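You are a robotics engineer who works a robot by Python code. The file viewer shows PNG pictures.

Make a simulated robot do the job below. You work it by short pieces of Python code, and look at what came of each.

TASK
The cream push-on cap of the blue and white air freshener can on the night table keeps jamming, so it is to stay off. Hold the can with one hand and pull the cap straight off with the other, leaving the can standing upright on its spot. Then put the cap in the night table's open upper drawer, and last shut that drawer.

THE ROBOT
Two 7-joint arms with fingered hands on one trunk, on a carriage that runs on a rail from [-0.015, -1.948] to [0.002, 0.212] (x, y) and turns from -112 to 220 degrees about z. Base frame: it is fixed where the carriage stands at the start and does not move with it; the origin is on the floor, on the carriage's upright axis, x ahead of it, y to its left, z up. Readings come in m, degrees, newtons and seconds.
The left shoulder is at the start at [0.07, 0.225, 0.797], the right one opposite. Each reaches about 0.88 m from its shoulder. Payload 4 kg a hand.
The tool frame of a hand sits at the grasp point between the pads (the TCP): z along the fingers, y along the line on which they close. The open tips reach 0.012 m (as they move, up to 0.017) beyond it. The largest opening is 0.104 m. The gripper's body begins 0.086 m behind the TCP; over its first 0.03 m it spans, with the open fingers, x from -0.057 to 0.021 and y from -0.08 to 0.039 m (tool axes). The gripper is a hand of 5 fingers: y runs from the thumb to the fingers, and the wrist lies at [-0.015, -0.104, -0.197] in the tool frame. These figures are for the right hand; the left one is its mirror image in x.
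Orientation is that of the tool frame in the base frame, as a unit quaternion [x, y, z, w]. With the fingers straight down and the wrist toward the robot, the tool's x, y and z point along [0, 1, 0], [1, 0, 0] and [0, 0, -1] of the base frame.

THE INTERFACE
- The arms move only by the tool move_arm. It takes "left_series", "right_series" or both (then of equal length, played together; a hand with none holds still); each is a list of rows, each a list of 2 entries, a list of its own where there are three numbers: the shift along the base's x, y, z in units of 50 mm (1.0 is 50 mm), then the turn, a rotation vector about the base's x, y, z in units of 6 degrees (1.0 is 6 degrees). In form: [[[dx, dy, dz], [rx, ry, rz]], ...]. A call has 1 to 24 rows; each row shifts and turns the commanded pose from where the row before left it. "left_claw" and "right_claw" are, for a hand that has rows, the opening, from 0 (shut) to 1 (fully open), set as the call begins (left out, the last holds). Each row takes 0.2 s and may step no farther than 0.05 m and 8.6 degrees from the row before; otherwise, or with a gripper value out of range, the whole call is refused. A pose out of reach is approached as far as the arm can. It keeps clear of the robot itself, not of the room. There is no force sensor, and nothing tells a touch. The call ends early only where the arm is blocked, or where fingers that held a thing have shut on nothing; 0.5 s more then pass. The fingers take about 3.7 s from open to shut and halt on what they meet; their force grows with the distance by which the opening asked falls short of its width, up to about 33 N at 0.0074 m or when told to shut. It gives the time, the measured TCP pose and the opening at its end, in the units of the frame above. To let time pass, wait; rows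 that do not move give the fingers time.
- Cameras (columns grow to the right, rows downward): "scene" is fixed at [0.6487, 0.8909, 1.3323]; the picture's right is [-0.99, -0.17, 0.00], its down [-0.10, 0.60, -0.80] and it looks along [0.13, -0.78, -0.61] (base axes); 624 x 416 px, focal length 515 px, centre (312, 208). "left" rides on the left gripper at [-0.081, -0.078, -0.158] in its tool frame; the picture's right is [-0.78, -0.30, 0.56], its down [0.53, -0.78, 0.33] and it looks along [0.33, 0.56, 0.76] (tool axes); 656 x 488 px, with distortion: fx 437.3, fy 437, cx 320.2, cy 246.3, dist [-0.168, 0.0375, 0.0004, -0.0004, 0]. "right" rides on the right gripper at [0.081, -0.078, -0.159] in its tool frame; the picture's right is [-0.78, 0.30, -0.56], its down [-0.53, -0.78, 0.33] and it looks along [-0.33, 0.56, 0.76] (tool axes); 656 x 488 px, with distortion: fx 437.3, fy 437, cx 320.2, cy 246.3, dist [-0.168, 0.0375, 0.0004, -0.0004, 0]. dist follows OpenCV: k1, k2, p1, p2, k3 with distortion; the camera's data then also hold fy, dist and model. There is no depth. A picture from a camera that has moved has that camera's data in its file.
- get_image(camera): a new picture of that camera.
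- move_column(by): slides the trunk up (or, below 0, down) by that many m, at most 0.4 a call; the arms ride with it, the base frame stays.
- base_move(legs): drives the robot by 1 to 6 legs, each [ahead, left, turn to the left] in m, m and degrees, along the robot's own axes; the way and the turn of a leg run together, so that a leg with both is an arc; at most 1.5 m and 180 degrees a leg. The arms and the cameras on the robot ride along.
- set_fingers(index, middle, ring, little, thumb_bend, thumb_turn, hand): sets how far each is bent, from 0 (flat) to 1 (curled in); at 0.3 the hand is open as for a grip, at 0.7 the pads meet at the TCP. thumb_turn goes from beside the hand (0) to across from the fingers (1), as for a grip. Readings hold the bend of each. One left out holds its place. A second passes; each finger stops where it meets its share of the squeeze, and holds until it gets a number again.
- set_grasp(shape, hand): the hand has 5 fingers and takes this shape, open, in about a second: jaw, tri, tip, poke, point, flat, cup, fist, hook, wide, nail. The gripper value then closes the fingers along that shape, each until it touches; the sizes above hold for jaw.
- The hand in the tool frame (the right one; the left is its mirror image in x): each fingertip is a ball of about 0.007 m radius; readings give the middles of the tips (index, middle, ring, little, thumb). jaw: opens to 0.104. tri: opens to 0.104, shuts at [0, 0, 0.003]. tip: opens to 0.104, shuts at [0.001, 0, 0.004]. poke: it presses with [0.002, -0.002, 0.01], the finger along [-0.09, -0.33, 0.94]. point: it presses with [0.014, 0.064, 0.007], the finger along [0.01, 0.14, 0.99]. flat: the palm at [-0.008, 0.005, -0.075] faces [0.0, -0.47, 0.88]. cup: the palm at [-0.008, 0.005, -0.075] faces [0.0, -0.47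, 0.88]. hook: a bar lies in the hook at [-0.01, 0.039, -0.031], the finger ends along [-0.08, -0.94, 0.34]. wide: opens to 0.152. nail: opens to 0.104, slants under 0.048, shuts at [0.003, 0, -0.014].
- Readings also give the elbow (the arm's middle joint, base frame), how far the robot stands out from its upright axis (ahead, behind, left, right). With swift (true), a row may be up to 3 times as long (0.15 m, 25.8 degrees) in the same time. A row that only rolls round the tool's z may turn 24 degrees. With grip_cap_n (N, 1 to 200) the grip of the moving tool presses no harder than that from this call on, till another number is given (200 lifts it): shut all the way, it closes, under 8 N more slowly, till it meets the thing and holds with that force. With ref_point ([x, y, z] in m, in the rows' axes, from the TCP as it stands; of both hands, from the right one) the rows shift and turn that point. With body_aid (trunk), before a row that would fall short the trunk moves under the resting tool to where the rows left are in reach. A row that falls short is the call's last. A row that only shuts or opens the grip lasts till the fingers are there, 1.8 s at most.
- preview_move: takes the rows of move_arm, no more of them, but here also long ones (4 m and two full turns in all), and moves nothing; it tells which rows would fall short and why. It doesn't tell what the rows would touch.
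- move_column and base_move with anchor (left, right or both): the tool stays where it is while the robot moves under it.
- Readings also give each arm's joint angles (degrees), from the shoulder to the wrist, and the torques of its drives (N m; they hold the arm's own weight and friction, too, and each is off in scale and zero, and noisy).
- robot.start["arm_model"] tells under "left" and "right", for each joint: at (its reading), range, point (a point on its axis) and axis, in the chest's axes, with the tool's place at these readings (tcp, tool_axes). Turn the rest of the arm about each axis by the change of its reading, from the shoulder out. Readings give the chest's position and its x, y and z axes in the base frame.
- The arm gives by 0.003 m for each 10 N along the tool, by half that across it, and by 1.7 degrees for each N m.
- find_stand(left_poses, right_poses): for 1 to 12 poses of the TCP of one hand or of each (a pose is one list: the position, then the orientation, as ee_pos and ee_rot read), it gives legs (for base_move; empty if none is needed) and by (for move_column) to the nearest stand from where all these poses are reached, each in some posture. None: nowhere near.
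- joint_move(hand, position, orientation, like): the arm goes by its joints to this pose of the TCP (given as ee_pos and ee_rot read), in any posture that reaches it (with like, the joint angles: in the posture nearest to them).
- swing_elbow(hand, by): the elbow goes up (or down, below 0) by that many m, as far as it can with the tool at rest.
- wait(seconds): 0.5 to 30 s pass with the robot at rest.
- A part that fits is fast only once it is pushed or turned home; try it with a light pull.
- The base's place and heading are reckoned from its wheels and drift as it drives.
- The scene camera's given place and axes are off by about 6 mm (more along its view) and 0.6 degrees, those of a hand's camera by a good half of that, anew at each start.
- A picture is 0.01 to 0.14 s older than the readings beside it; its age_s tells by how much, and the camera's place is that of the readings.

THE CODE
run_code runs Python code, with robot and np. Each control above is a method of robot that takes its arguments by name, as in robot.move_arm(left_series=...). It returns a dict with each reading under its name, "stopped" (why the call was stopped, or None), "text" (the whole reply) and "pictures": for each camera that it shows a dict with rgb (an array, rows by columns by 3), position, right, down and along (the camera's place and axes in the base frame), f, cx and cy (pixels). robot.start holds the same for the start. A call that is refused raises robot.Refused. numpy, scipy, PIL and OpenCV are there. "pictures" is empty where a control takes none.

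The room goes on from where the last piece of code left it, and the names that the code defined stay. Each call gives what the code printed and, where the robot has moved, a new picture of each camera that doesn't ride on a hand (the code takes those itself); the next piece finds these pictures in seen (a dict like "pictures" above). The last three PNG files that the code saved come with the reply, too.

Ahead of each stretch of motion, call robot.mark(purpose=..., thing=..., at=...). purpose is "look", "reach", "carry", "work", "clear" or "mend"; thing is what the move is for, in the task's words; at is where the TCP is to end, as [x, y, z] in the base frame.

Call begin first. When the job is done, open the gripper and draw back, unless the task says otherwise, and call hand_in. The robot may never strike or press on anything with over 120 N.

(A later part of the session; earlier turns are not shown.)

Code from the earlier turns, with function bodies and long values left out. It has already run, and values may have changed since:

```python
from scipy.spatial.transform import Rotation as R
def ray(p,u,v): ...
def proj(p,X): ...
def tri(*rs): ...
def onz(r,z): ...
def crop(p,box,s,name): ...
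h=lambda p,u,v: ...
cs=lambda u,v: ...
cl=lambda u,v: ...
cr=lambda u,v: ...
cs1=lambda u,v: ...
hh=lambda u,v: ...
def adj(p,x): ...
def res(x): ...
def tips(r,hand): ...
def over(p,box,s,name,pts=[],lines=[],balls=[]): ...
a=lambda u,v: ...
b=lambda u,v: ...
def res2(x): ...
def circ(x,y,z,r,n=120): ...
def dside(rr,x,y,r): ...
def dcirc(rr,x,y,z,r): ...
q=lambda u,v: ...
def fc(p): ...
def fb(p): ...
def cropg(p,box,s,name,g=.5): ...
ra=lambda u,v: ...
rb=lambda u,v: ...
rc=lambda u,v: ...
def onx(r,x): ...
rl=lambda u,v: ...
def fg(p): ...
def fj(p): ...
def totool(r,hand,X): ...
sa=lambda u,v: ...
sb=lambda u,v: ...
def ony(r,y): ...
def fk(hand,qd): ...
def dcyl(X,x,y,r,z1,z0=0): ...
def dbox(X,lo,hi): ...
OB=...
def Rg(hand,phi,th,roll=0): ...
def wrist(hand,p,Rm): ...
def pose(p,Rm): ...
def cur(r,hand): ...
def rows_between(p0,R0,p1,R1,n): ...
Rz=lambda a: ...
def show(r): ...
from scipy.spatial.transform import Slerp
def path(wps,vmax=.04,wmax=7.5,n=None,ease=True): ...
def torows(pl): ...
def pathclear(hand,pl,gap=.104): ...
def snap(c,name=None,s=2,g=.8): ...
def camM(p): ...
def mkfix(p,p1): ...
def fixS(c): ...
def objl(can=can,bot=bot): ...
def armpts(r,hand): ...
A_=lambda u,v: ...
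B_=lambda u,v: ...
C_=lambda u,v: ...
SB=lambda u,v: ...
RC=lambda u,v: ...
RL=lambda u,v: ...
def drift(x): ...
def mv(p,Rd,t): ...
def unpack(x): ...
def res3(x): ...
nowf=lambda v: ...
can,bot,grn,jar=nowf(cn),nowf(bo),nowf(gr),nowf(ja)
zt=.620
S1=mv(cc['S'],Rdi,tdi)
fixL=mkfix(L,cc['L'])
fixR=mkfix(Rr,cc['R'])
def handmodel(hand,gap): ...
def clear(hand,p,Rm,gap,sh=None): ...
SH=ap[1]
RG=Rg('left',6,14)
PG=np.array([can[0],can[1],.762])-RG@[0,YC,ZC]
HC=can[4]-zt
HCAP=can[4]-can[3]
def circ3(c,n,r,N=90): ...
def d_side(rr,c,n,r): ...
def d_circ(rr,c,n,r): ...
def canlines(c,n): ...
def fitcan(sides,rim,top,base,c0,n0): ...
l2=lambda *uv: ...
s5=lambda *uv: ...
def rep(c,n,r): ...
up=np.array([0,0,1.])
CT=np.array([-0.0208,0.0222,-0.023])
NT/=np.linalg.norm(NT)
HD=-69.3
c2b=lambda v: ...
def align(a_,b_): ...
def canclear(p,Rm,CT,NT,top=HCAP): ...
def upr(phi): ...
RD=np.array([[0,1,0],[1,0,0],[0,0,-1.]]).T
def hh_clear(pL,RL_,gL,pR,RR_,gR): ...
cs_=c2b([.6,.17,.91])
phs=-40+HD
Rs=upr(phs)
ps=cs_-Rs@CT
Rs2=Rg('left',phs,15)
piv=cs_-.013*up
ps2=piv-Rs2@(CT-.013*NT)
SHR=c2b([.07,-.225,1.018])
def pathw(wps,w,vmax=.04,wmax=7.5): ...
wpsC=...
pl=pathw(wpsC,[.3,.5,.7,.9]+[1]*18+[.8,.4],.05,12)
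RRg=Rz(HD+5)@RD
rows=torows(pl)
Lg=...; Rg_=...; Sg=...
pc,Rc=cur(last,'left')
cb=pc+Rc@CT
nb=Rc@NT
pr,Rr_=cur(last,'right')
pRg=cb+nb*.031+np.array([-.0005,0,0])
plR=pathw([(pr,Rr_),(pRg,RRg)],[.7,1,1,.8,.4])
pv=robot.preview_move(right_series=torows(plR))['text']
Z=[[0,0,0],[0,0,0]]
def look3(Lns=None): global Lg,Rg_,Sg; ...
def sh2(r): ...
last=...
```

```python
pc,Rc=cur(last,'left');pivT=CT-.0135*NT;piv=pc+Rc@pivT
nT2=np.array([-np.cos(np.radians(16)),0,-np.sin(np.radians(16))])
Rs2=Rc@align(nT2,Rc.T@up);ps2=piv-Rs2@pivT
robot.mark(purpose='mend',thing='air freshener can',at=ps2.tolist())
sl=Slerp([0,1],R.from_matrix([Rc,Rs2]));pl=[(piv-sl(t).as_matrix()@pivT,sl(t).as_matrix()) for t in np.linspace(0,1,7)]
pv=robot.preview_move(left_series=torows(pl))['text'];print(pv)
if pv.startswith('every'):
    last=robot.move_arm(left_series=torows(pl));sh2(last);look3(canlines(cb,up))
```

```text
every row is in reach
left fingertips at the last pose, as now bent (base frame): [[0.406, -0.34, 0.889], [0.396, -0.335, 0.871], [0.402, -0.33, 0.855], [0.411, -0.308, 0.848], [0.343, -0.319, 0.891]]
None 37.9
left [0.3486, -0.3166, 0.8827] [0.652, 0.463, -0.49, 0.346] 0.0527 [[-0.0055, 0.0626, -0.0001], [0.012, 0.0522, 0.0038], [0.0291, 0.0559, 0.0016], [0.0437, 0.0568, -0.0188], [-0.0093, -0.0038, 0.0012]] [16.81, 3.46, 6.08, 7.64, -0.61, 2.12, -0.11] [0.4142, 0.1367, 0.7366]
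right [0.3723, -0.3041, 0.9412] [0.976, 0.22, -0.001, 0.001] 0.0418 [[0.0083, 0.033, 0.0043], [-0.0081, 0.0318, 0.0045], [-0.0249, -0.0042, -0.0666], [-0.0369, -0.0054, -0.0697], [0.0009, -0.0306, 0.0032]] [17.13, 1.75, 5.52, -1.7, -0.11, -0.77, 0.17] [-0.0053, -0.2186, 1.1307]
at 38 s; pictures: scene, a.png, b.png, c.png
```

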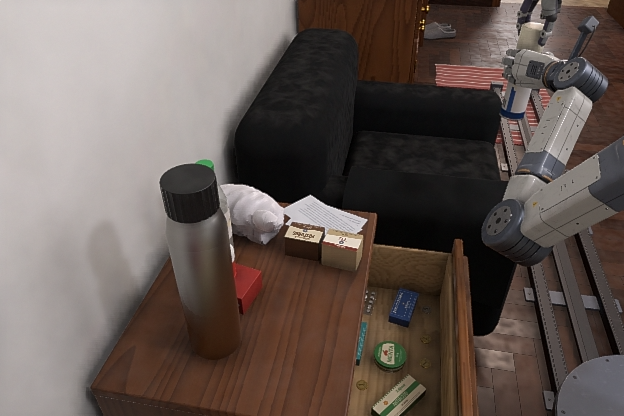

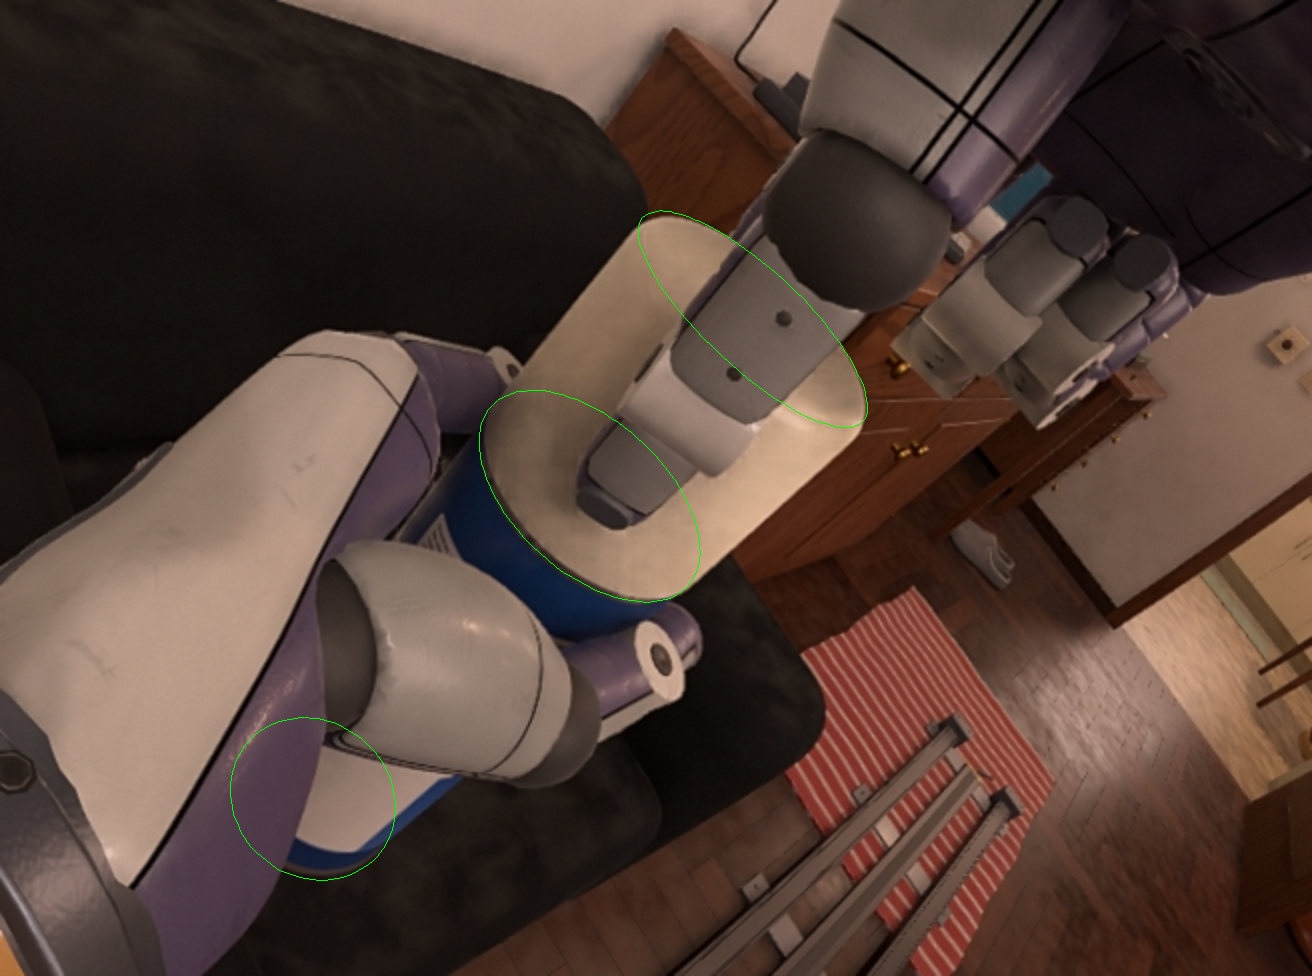

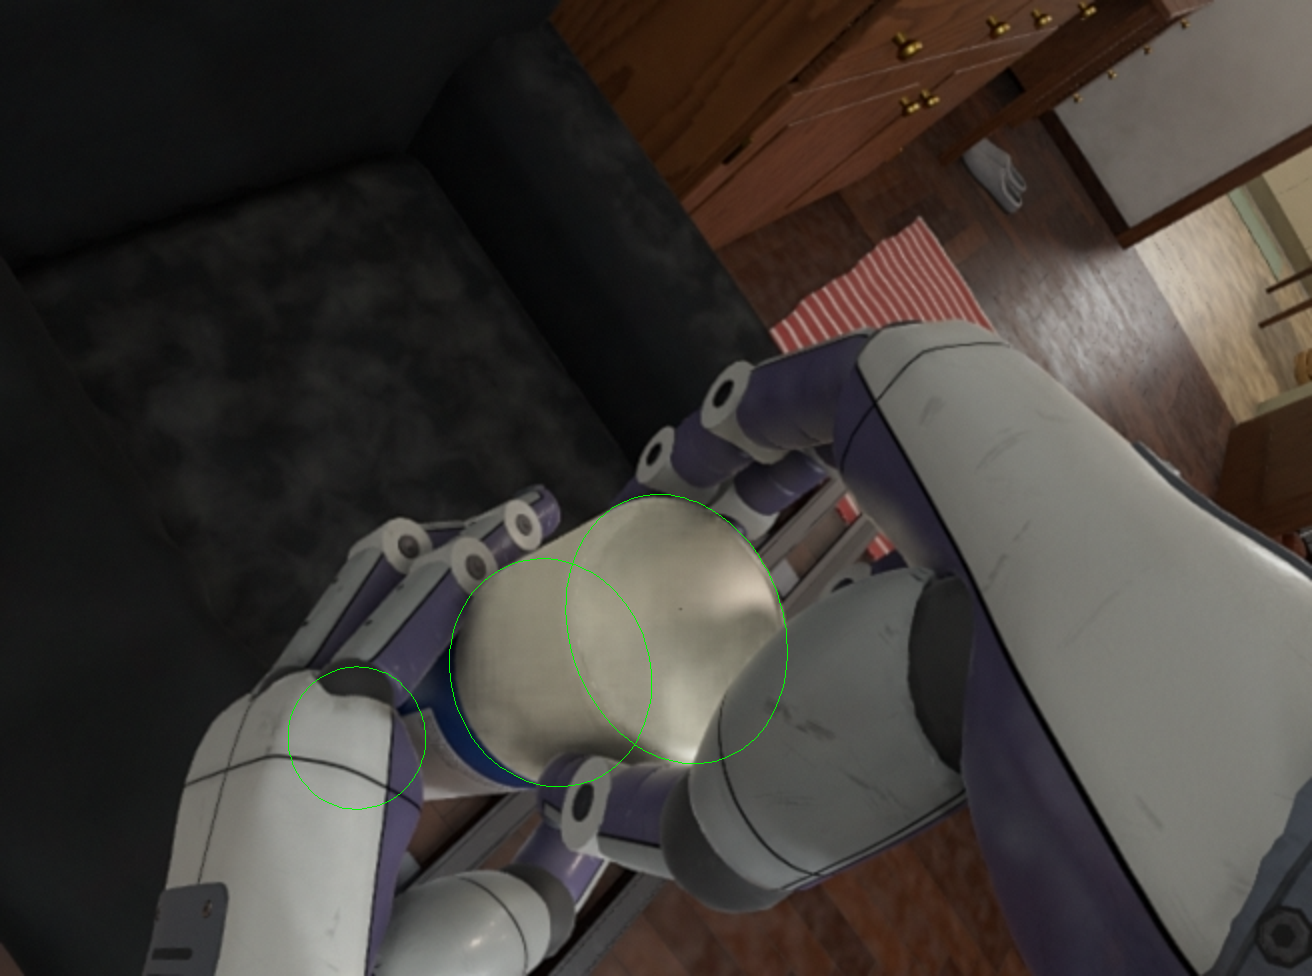

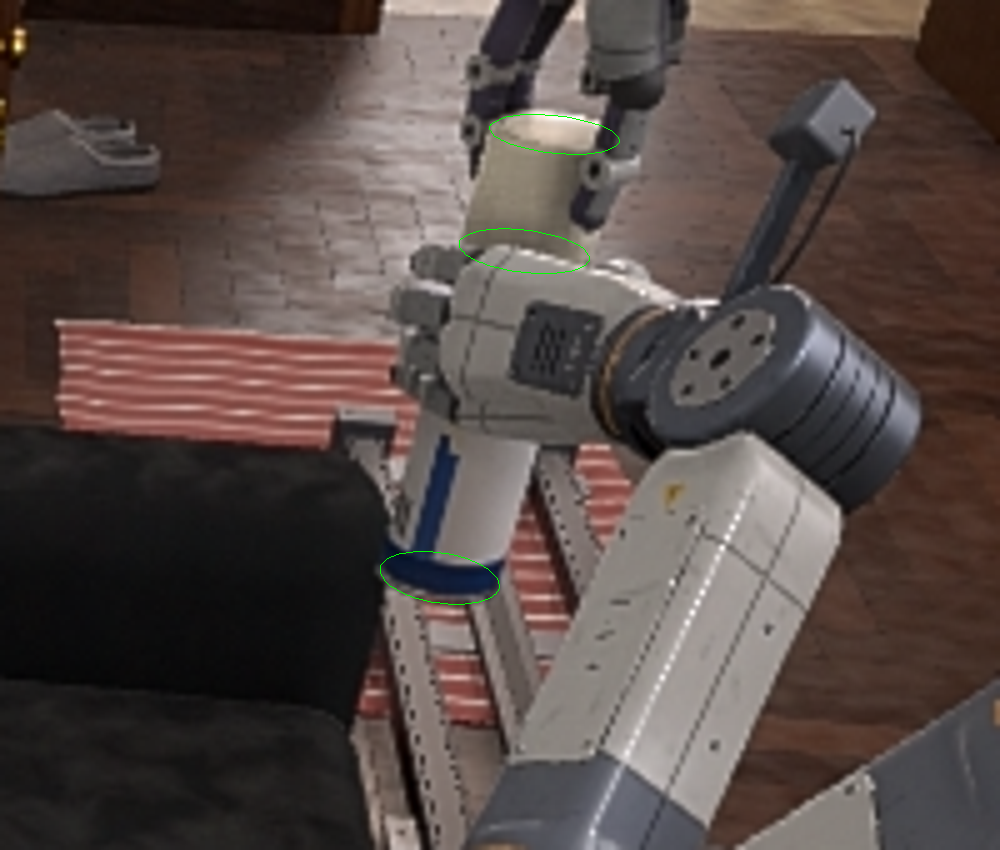

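```python
pc,Rc=cur(last,'left');CT=Rc.T@(cb-pc);NT=Rc.T@up;print(CT,NT);stp=last;Lpre=Lg
pr,Rr_=cur(last,'right');CAPT=Rr_.T@(cb-pr);print(CAPT)
robot.mark(purpose='work',thing='cream cap',at=(pr+up*.08).tolist())
last=robot.move_arm(right_series=[[[0,0,.07],[0,0,0]]]*4);sh2(last);look3()
```

```text
[-0.0215  0.0191 -0.0266] [-0.96   -0.0026 -0.2799]
[0.0007 0.0008 0.0305]
None 39.2
left [0.348, -0.3176, 0.884] [0.655, 0.461, -0.489, 0.345] 0.0527 [[-0.0055, 0.0626, -0.0001], [0.012, 0.0522, 0.0038], [0.0291, 0.0559, 0.0016], [0.0437, 0.0568, -0.0188], [-0.0093, -0.0038, 0.0012]] [17.0, 4.1, 6.85, 8.25, -0.83, 1.67, -0.03] [0.4158, 0.1395, 0.7342]
right [0.3729, -0.3039, 0.954] [0.975, 0.222, 0.0, 0.001] 0.0416 [[0.0083, 0.033, 0.0043], [-0.0081, 0.0318, 0.0045], [-0.0249, -0.0042, -0.0666], [-0.0369, -0.0054, -0.0697], [-0.0002, -0.0309, 0.0029]] [16.32, 3.59, 4.42, -2.86, -0.69, -0.57, 0.21] [-0.0048, -0.2159, 1.1314]
at 39 s; pictures: scene, a.png, b.png, c.png
```

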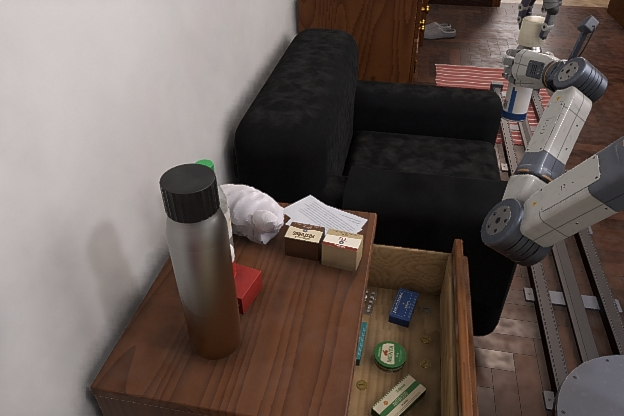

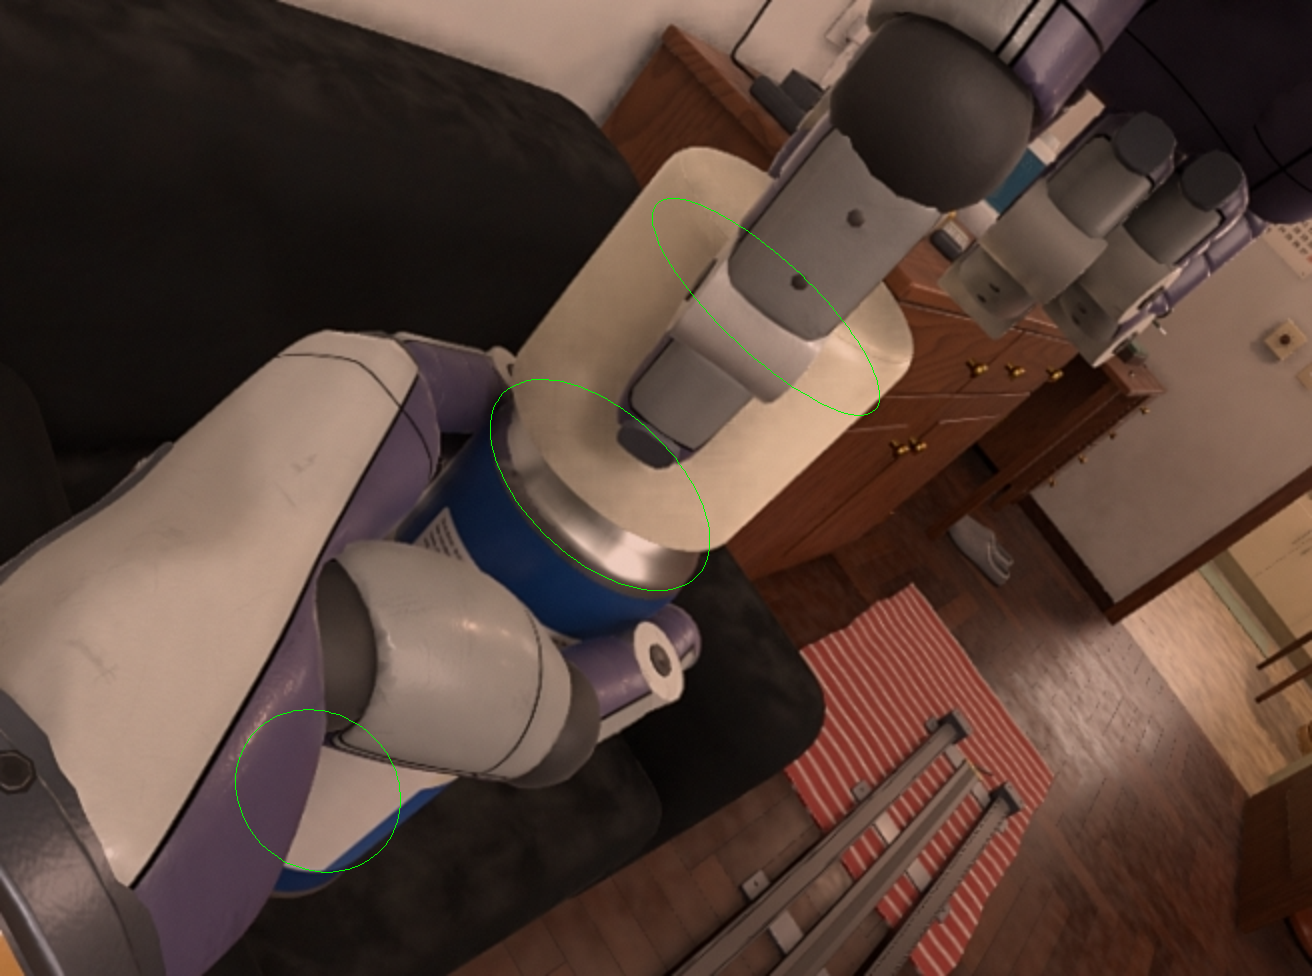

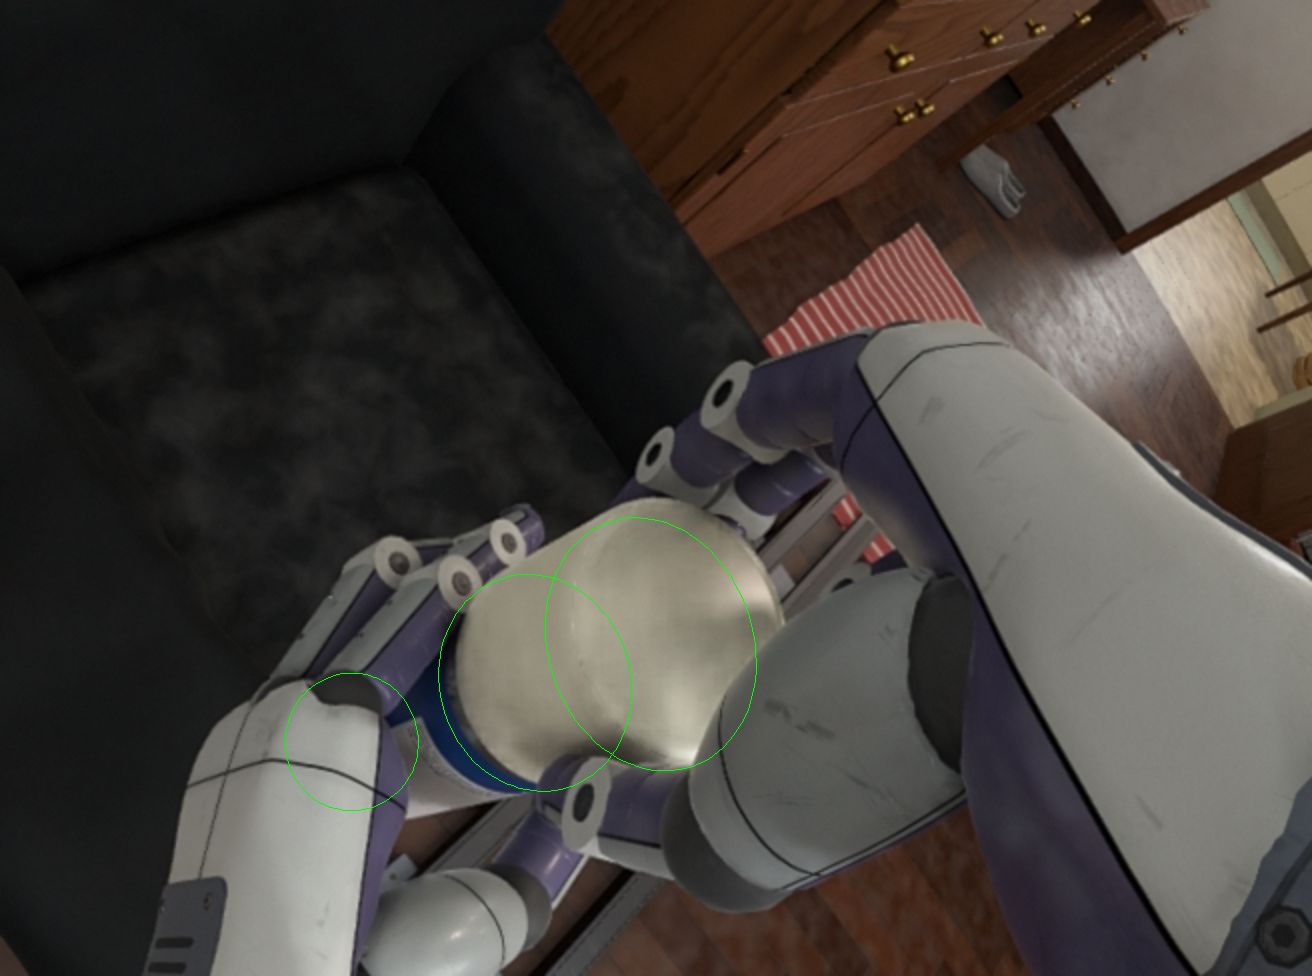

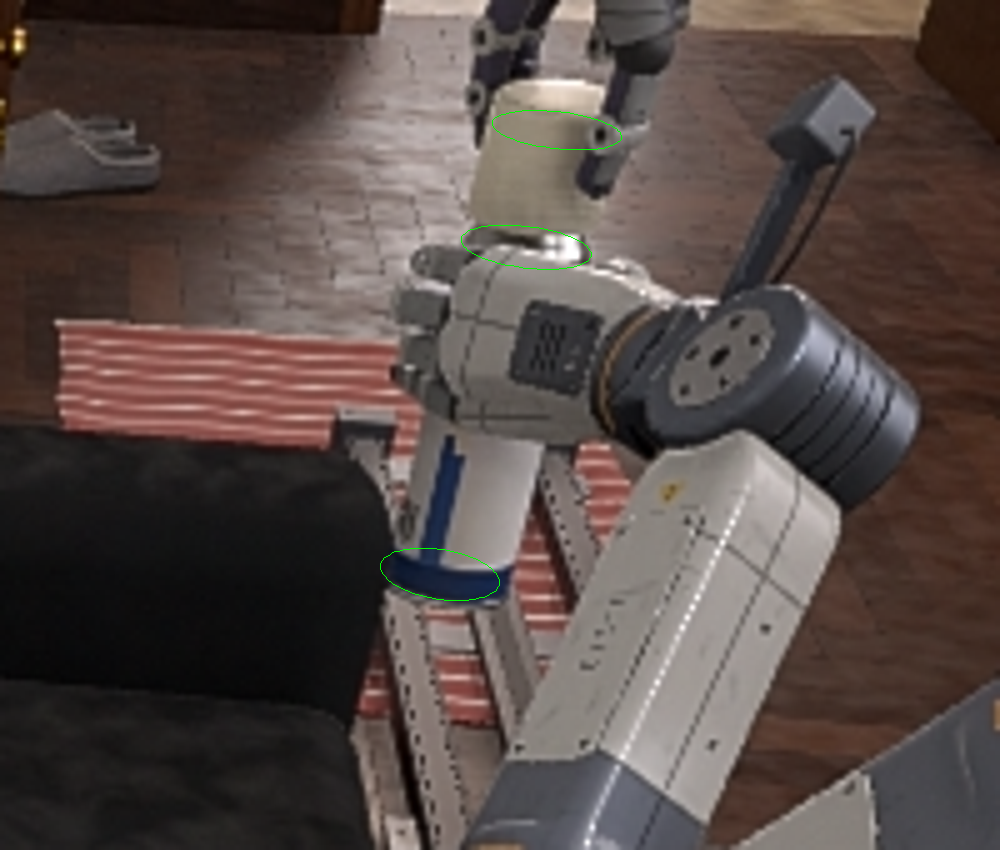

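```python
last=robot.move_arm(right_series=[[[0,0,k],[0,0,0]] for k in(.25,.45,.55,.35)]);sh2(last);look3()
```

```text
None 40.3
left [0.348, -0.3173, 0.8845] [0.655, 0.461, -0.489, 0.345] 0.0527 [[-0.0055, 0.0626, -0.0001], [0.012, 0.0522, 0.0038], [0.0291, 0.0559, 0.0016], [0.0437, 0.0568, -0.0188], [-0.0093, -0.0038, 0.0012]] [16.85, 3.54, 6.41, 7.92, -0.88, 1.71, -0.03] [0.4158, 0.1395, 0.7342]
right [0.3707, -0.3037, 1.0358] [0.975, 0.222, -0.001, 0.001] 0.0416 [[0.0083, 0.033, 0.0043], [-0.0081, 0.0318, 0.0045], [-0.0249, -0.0042, -0.0666], [-0.0369, -0.0054, -0.0697], [-0.0002, -0.0309, 0.0029]] [16.68, 4.24, 4.14, -3.47, -0.52, -0.58, 0.23] [-0.0026, -0.1976, 1.1675]
at 40 s; pictures: scene, a.png, b.png, c.png
```

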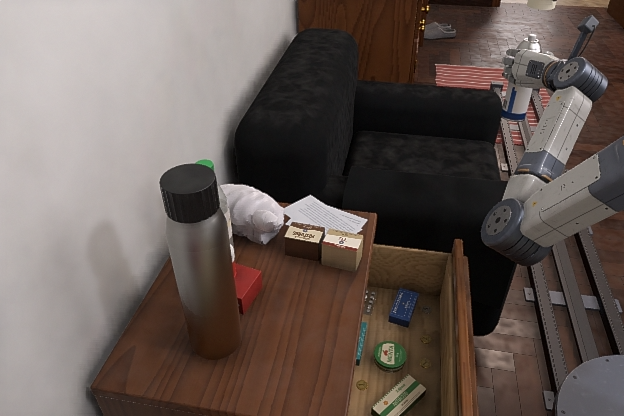

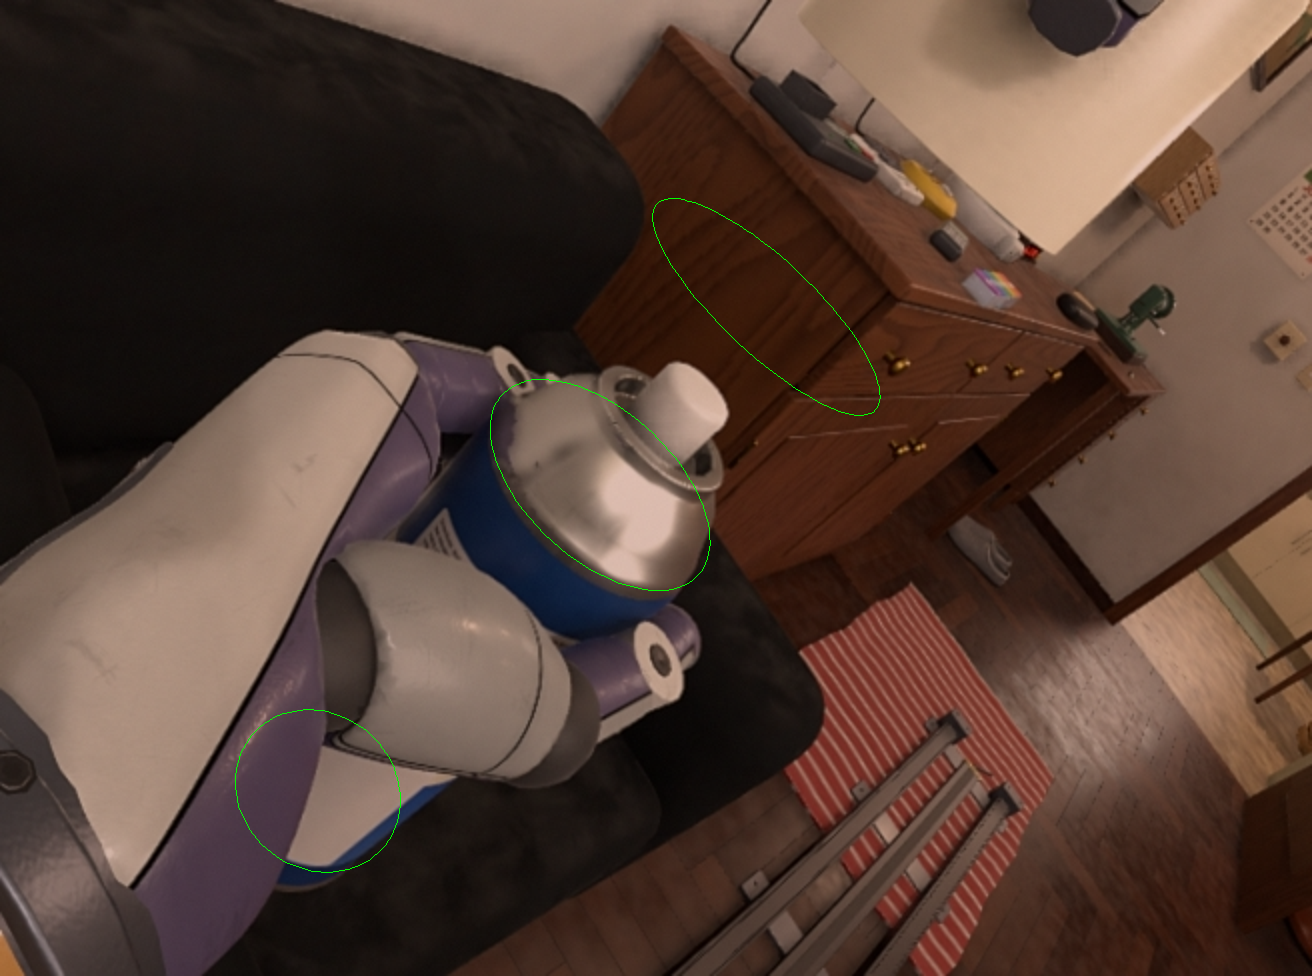

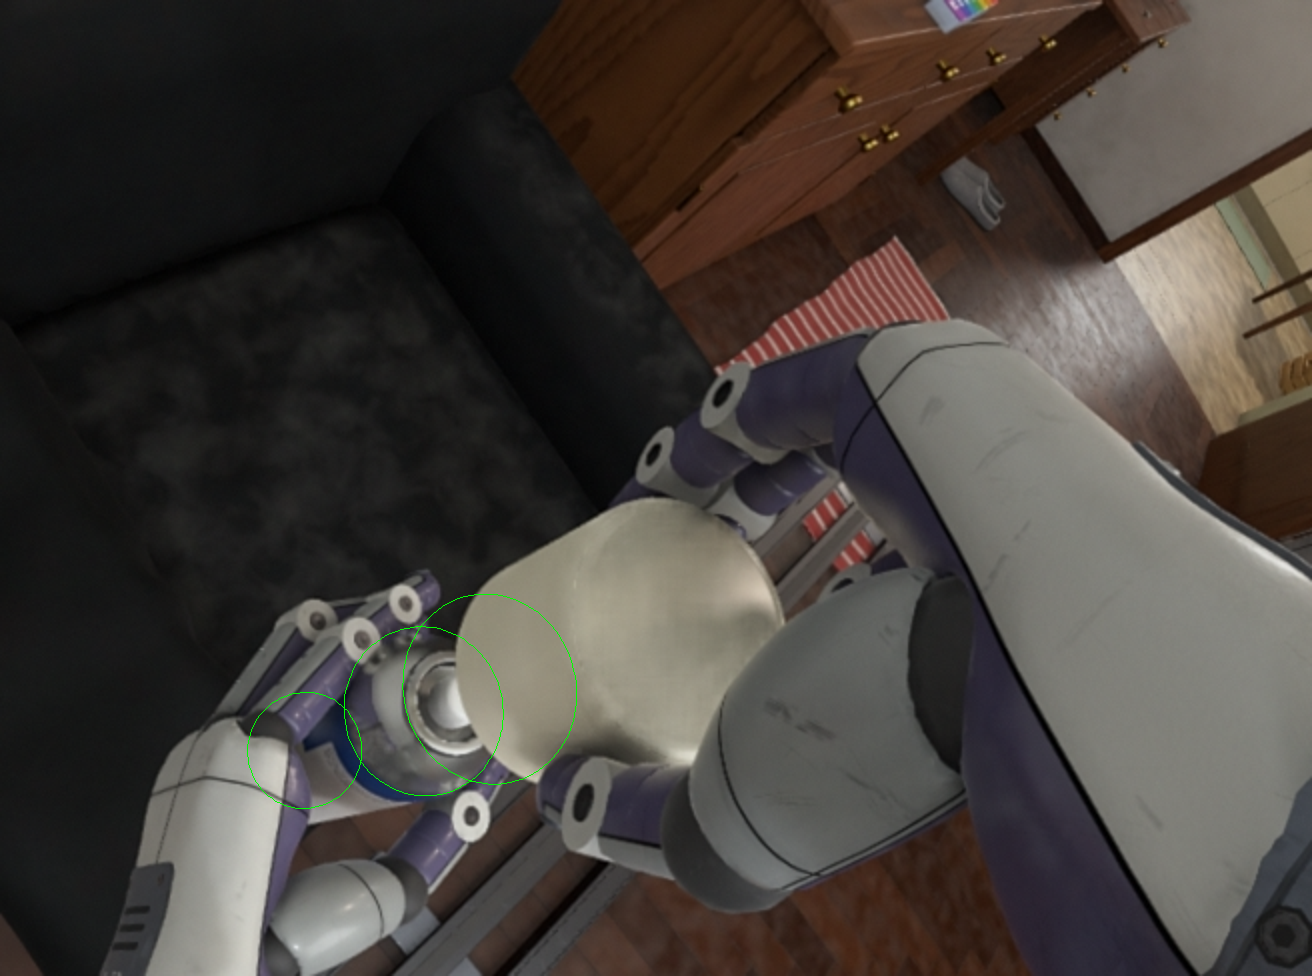

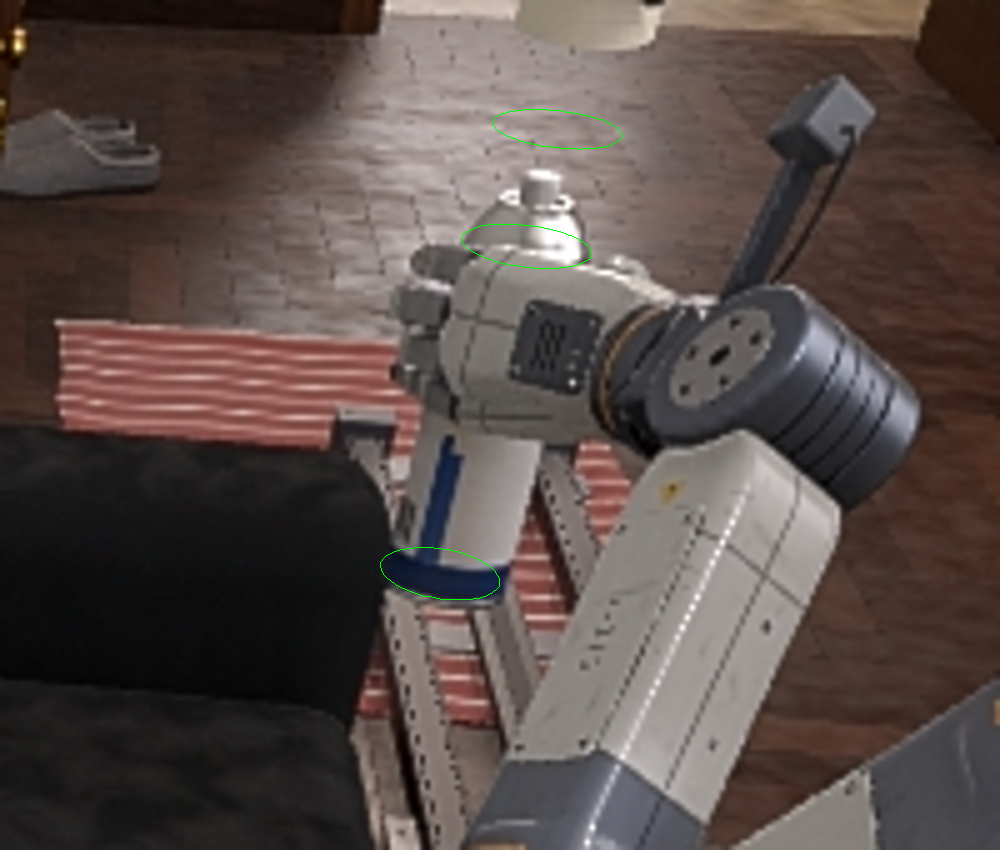

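```python
pc,Rc=cur(last,'left');pr,Rr_=cur(last,'right')
NT=np.array([-.973,.03,-.228]);NT/=np.linalg.norm(NT);CT=np.array([-.0205,.0195,-.026])
PH2=np.array([1.064,.340,.925])
wpsB=[(pc,Rc),(np.array([.68,-.12,.955]),Rg('left',-60,14)),(np.array([.94,.14,1.02]),Rg('left',-17,14)),(np.array([1.045,.29,1.0]),Rg('left',3,14)),(PH2,RG)]
pl=pathw(wpsB,[.5,.9]+[1]*18+[.9,.7,.5,.3],.05,12);rows=torows(pl)
print(pathclear('left',pl,(.056,-.0)),{k:min(canclear(*a_,CT,NT,.01)[k] for a_ in pl) for k in OB})
print([hh_clear(*a_,(.056,0),pr,Rr_,.06) for a_ in pl][:12])
B=handmodel('left',(.056,0));print([round(float((dcyl(B[:,:3]@R_.T+p_,pr[0],pr[1],.028,pr[2]+.022,pr[2]-.031)-B[:,3]).min()),3) for p_,R_ in pl[:10]])
mx=max(np.linalg.norm(r_[0]) for r_ in rows);print(mx,max(np.linalg.norm(r_[1]) for r_ in rows)*6)
pv=robot.preview_move(left_series=rows)['text'];print(pv)
ok=pv.startswith('every') and mx<1 and min(min(canclear(*a_,CT,NT,.01).values()) for a_ in pl)>.015 and min(v[0] for v in pathclear('left',pl,(.056,0)).values())>.009 and min(min(hh_clear(*a_,(.056,0),pr,Rr_,.06)) for a_ in pl)>.04
if ok:
    robot.mark(purpose='carry',thing='air freshener can',at=PG.tolist())
    last=robot.move_arm(left_series=rows);sh2(last)
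    Lh=snap('left');Sh=snap('scene');pc,Rc=cur(last,'left');Lns=canlines(pc+Rc@CT,Rc@NT)[::2]
    over(fixL(Lh),(100,150,400,470),4,'a.png',lines=Lns);over(fixS(Sh),(40,110,200,290),6,'c.png',lines=Lns)
```

```text
{'steel': (0.0126, 2), 'jar': (0.1749, 2), 'green': (0.0969, 3), 'wall': (0.0133, 1), 'bunny': (0.1694, 3), 'table': (0.2599, 0), 'boxes': (0.225, 0)} {'steel': 0.063, 'jar': 0.104, 'green': 0.042, 'wall': 0.021, 'bunny': 0.113, 'table': 0.169, 'boxes': 0.13}
[(0.0824, 0.1244), (0.0863, 0.1249), (0.0978, 0.1294), (0.1148, 0.1349), (0.1358, 0.1312), (0.1586, 0.1328), (0.1837, 0.1397), (0.209, 0.151), (0.2362, 0.1669), (0.2596, 0.1859), (0.2821, 0.2091), (0.3058, 0.2342)]
[0.08, 0.086, 0.09, 0.1, 0.124, 0.156, 0.19, 0.214, 0.241, 0.263]
0.9779892282020235 6.278060259216012
every row is in reach
left fingertips at the last pose, as now bent (base frame): [[1.058, 0.402, 0.929], [1.059, 0.391, 0.912], [1.052, 0.395, 0.896], [1.029, 0.393, 0.887], [1.067, 0.336, 0.933]]
None 46.2
left [1.0645, 0.3398, 0.9241] [-0.043, 0.785, 0.03, 0.617] 0.0527 [[-0.0055, 0.0626, -0.0001], [0.012, 0.0522, 0.0038], [0.0291, 0.0559, 0.0016], [0.0437, 0.0568, -0.0188], [-0.0084, -0.0046, 0.0006]] [7.99, 21.7, 2.74, 9.11, -1.18, 0.64, -0.09] [0.5654, 0.2523, 0.9319]
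right [0.3732, -0.3027, 1.0345] [0.975, 0.222, -0.001, -0.003] 0.0416 [[0.0083, 0.033, 0.0043], [-0.0081, 0.0318, 0.0045], [-0.0249, -0.0042, -0.0666], [-0.0369, -0.0054, -0.0697], [-0.0002, -0.0309, 0.0029]] [16.31, 4.42, 3.97, -2.74, -0.61, -0.6, 0.21] [0.0023, -0.1949, 1.1656]
at 46 s; pictures: scene, a.png, c.png
```

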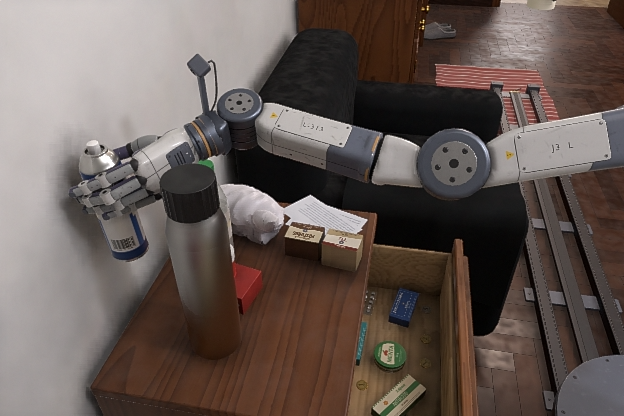

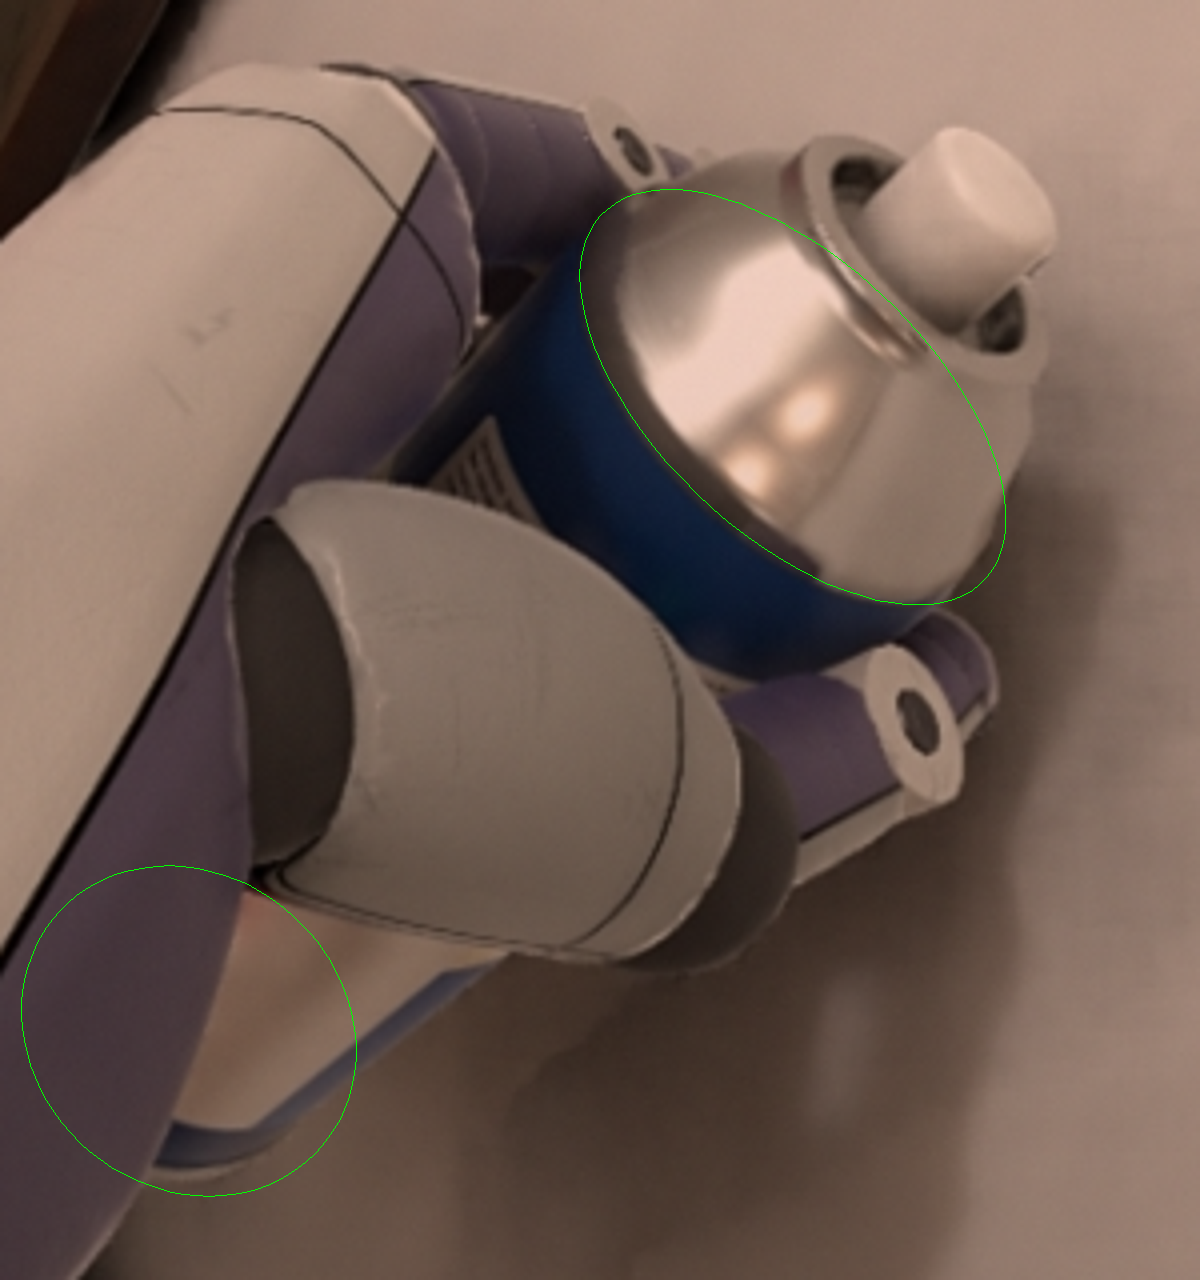

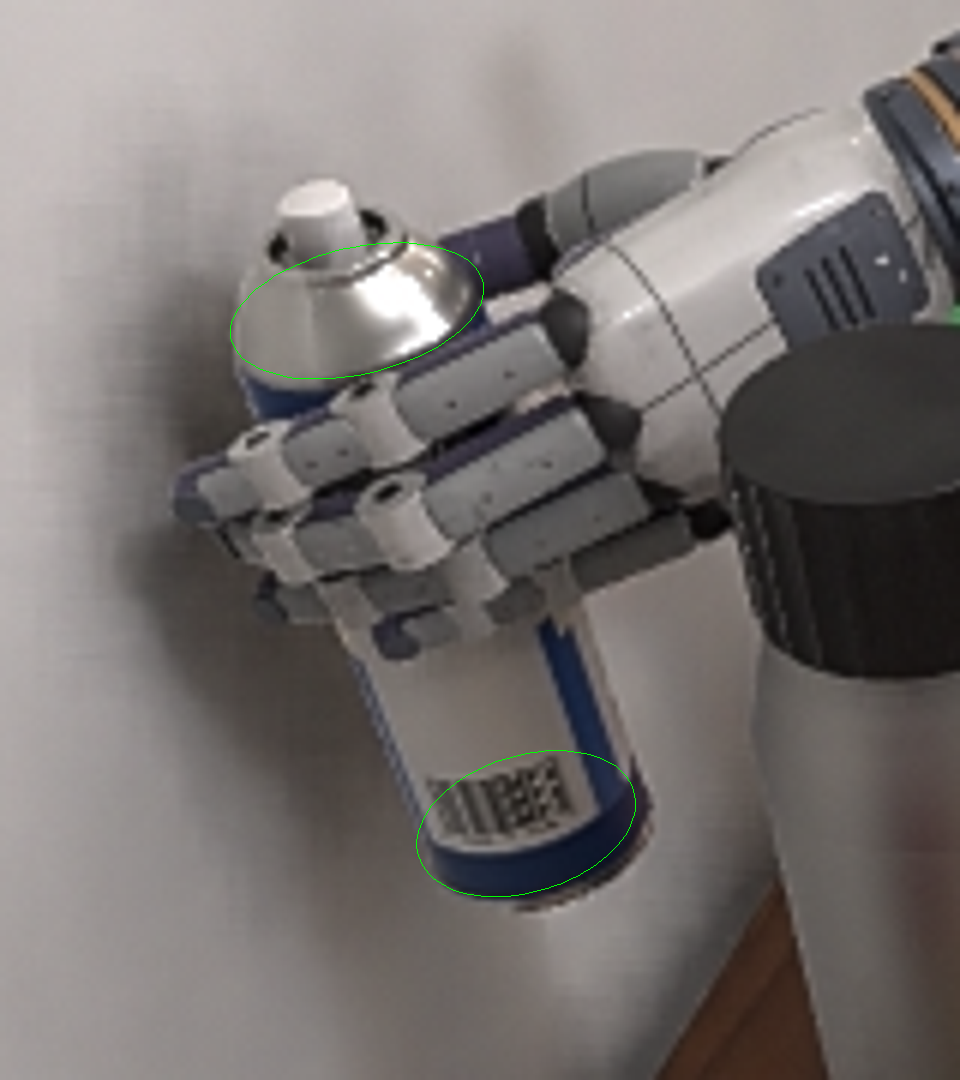

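```python
FL=fixL(Lh);l4=lambda *uv:[ray(FL,100+a_[0]/4-.5,150+a_[1]/4-.5) for a_ in uv];s6=lambda *uv:[ray(S1,40+a_[0]/6-.5,110+a_[1]/6-.5) for a_ in uv]
c,n=fitcan(l4((560,262),(400,450),(500,962),(300,1125))+s6((243,392),(345,650),(420,840),(488,318),(598,640),(645,780)),l4((590,300),(680,460),(810,570),(940,597))+s6((290,388),(478,310)),[],l4((190,1180),(250,1165))+s6((530,913),(600,888),(648,840)),pc+Rc@CT,Rc@NT)
rep(c,n,last);CT=Rc.T@(c-pc);NT=Rc.T@n
for th,roll in[(14,0),(13,1),(12.5,1)]:
    Rp=Rg('left',6,th,roll);pp=np.array([1.0675,.347,.76]);foot=pp+Rp@(CT-NT*(HC-HCAP));pp[2]+=zt-foot[2]
    print(th,pp,Rp@NT,foot,clear('left',pp,Rp,(.052,-.026),np.r_[SH[:2],.74]),np.linalg.norm((wrist('left',pp,Rp)-SH)[:2]))
```

```text
rms 0.0007486769333805945
[1.0432 0.3592 0.9475] [0.0485 0.036  0.9982] 3.4625687719978755
max x 1.0724001766750448 min z 0.784380804288207 foot [1.0354 0.3534 0.7861]
tool [-0.0183  0.0214 -0.0241] [-0.9823  0.0248 -0.1857]
tip along -0.0160 gap 0.0120 [-0.0029  0.0416  0.0211]
tip along -0.0342 gap 0.0038 [-0.0033  0.0317  0.0216]
tip along -0.0505 gap 0.0047 [-0.0022  0.0358  0.0164]
tip along -0.0610 gap 0.0028 [ 0.0021  0.0369 -0.006 ]
tip along -0.0150 gap -0.0006 [-0.0048 -0.0256  0.022 ]
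14 [1.0675 0.347  0.7578] [0.0546 0.0307 0.998 ] [1.0375 0.3613 0.6222] {'steel': (0.0107, 2), 'jar': (0.0156, 2), 'green': (0.0316, 5), 'wall': (0.0071, 1), 'bunny': (0.0231, 3), 'table': (0.0927, 0), 'boxes': (0.0623, 2)} 0.6463989698841485
13 [1.0675 0.347  0.7579] [0.0391 0.0118 0.9992] [1.0398 0.364  0.6221] {'steel': (0.0106, 2), 'jar': (0.0137, 2), 'green': (0.0323, 5), 'wall': (0.0072, 1), 'bunny': (0.0204, 3), 'table': (0.0934, 0), 'boxes': (0.0604, 2)} 0.6454232601201165
12.5 [1.0675 0.347  0.7582] [0.0304 0.0109 0.9995] [1.041  0.3641 0.6218] {'steel': (0.0107, 2), 'jar': (0.0129, 2), 'green': (0.0325, 5), 'wall': (0.0072, 1), 'bunny': (0.0196, 3), 'table': (0.0932, 0), 'boxes': (0.0596, 2)} 0.645187772923884
at 46 s; pictures: none, as the robot has not moved
```

```python
Rp=Rg('left',6,12.5,.7);pp=np.array([1.067,.346,.912])
last=robot.move_arm(left_series=torows(path([(pc,Rc),(pp,Rp)],n=2)));pc,Rc=cur(last,'left');print(pc,Rc@NT,last['left_joint torques'])
zmin=canlines(pc+Rc@CT,Rc@NT)[2][:,2].min();print(zmin)
if last['stopped'] is None and np.linalg.norm((pc-pp)[:2])<.0025:
    last=robot.move_column(by=float(.6195-zmin))
sh2(last);pc,Rc=cur(last,'left')
Lh=snap('left');Sh=snap('scene');Lns=canlines(pc+Rc@CT,Rc@NT)[::2]
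over(fixL(Lh),(100,150,400,470),4,'a.png',lines=Lns);over(fixS(Sh),(50,120,290,360),5,'c.png',lines=[objl(can,bot)[i] for i in(0,5)])
```

```text
[1.0663 0.345  0.9116] [0.0353 0.0143 0.9993] [8.87, 22.65, 1.79, 8.44, -1.35, 0.7, -0.07]
0.7724515239005089
None 49.4
left [1.0672, 0.3459, 0.7598] [-0.036, 0.781, 0.038, 0.623] 0.0527 [[-0.0055, 0.0626, -0.0001], [0.012, 0.0522, 0.0038], [0.0291, 0.0559, 0.0016], [0.0437, 0.0568, -0.0188], [-0.0084, -0.0046, 0.0006]] [8.22, 21.52, 2.25, 8.22, -1.24, 0.71, -0.01] [0.5656, 0.252, 0.7779]
right [0.3724, -0.3037, 0.8823] [0.975, 0.222, -0.001, -0.003] 0.0417 [[0.0092, 0.0316, 0.004], [-0.0081, 0.0318, 0.0045], [-0.0249, -0.0042, -0.0666], [-0.0369, -0.0054, -0.0697], [-0.0011, -0.0305, 0.0027]] [16.03, 4.38, 3.91, -2.69, -0.64, -0.61, 0.25] [-0.0002, -0.1953, 1.0125]
at 49 s; pictures: scene, a.png, c.png
```

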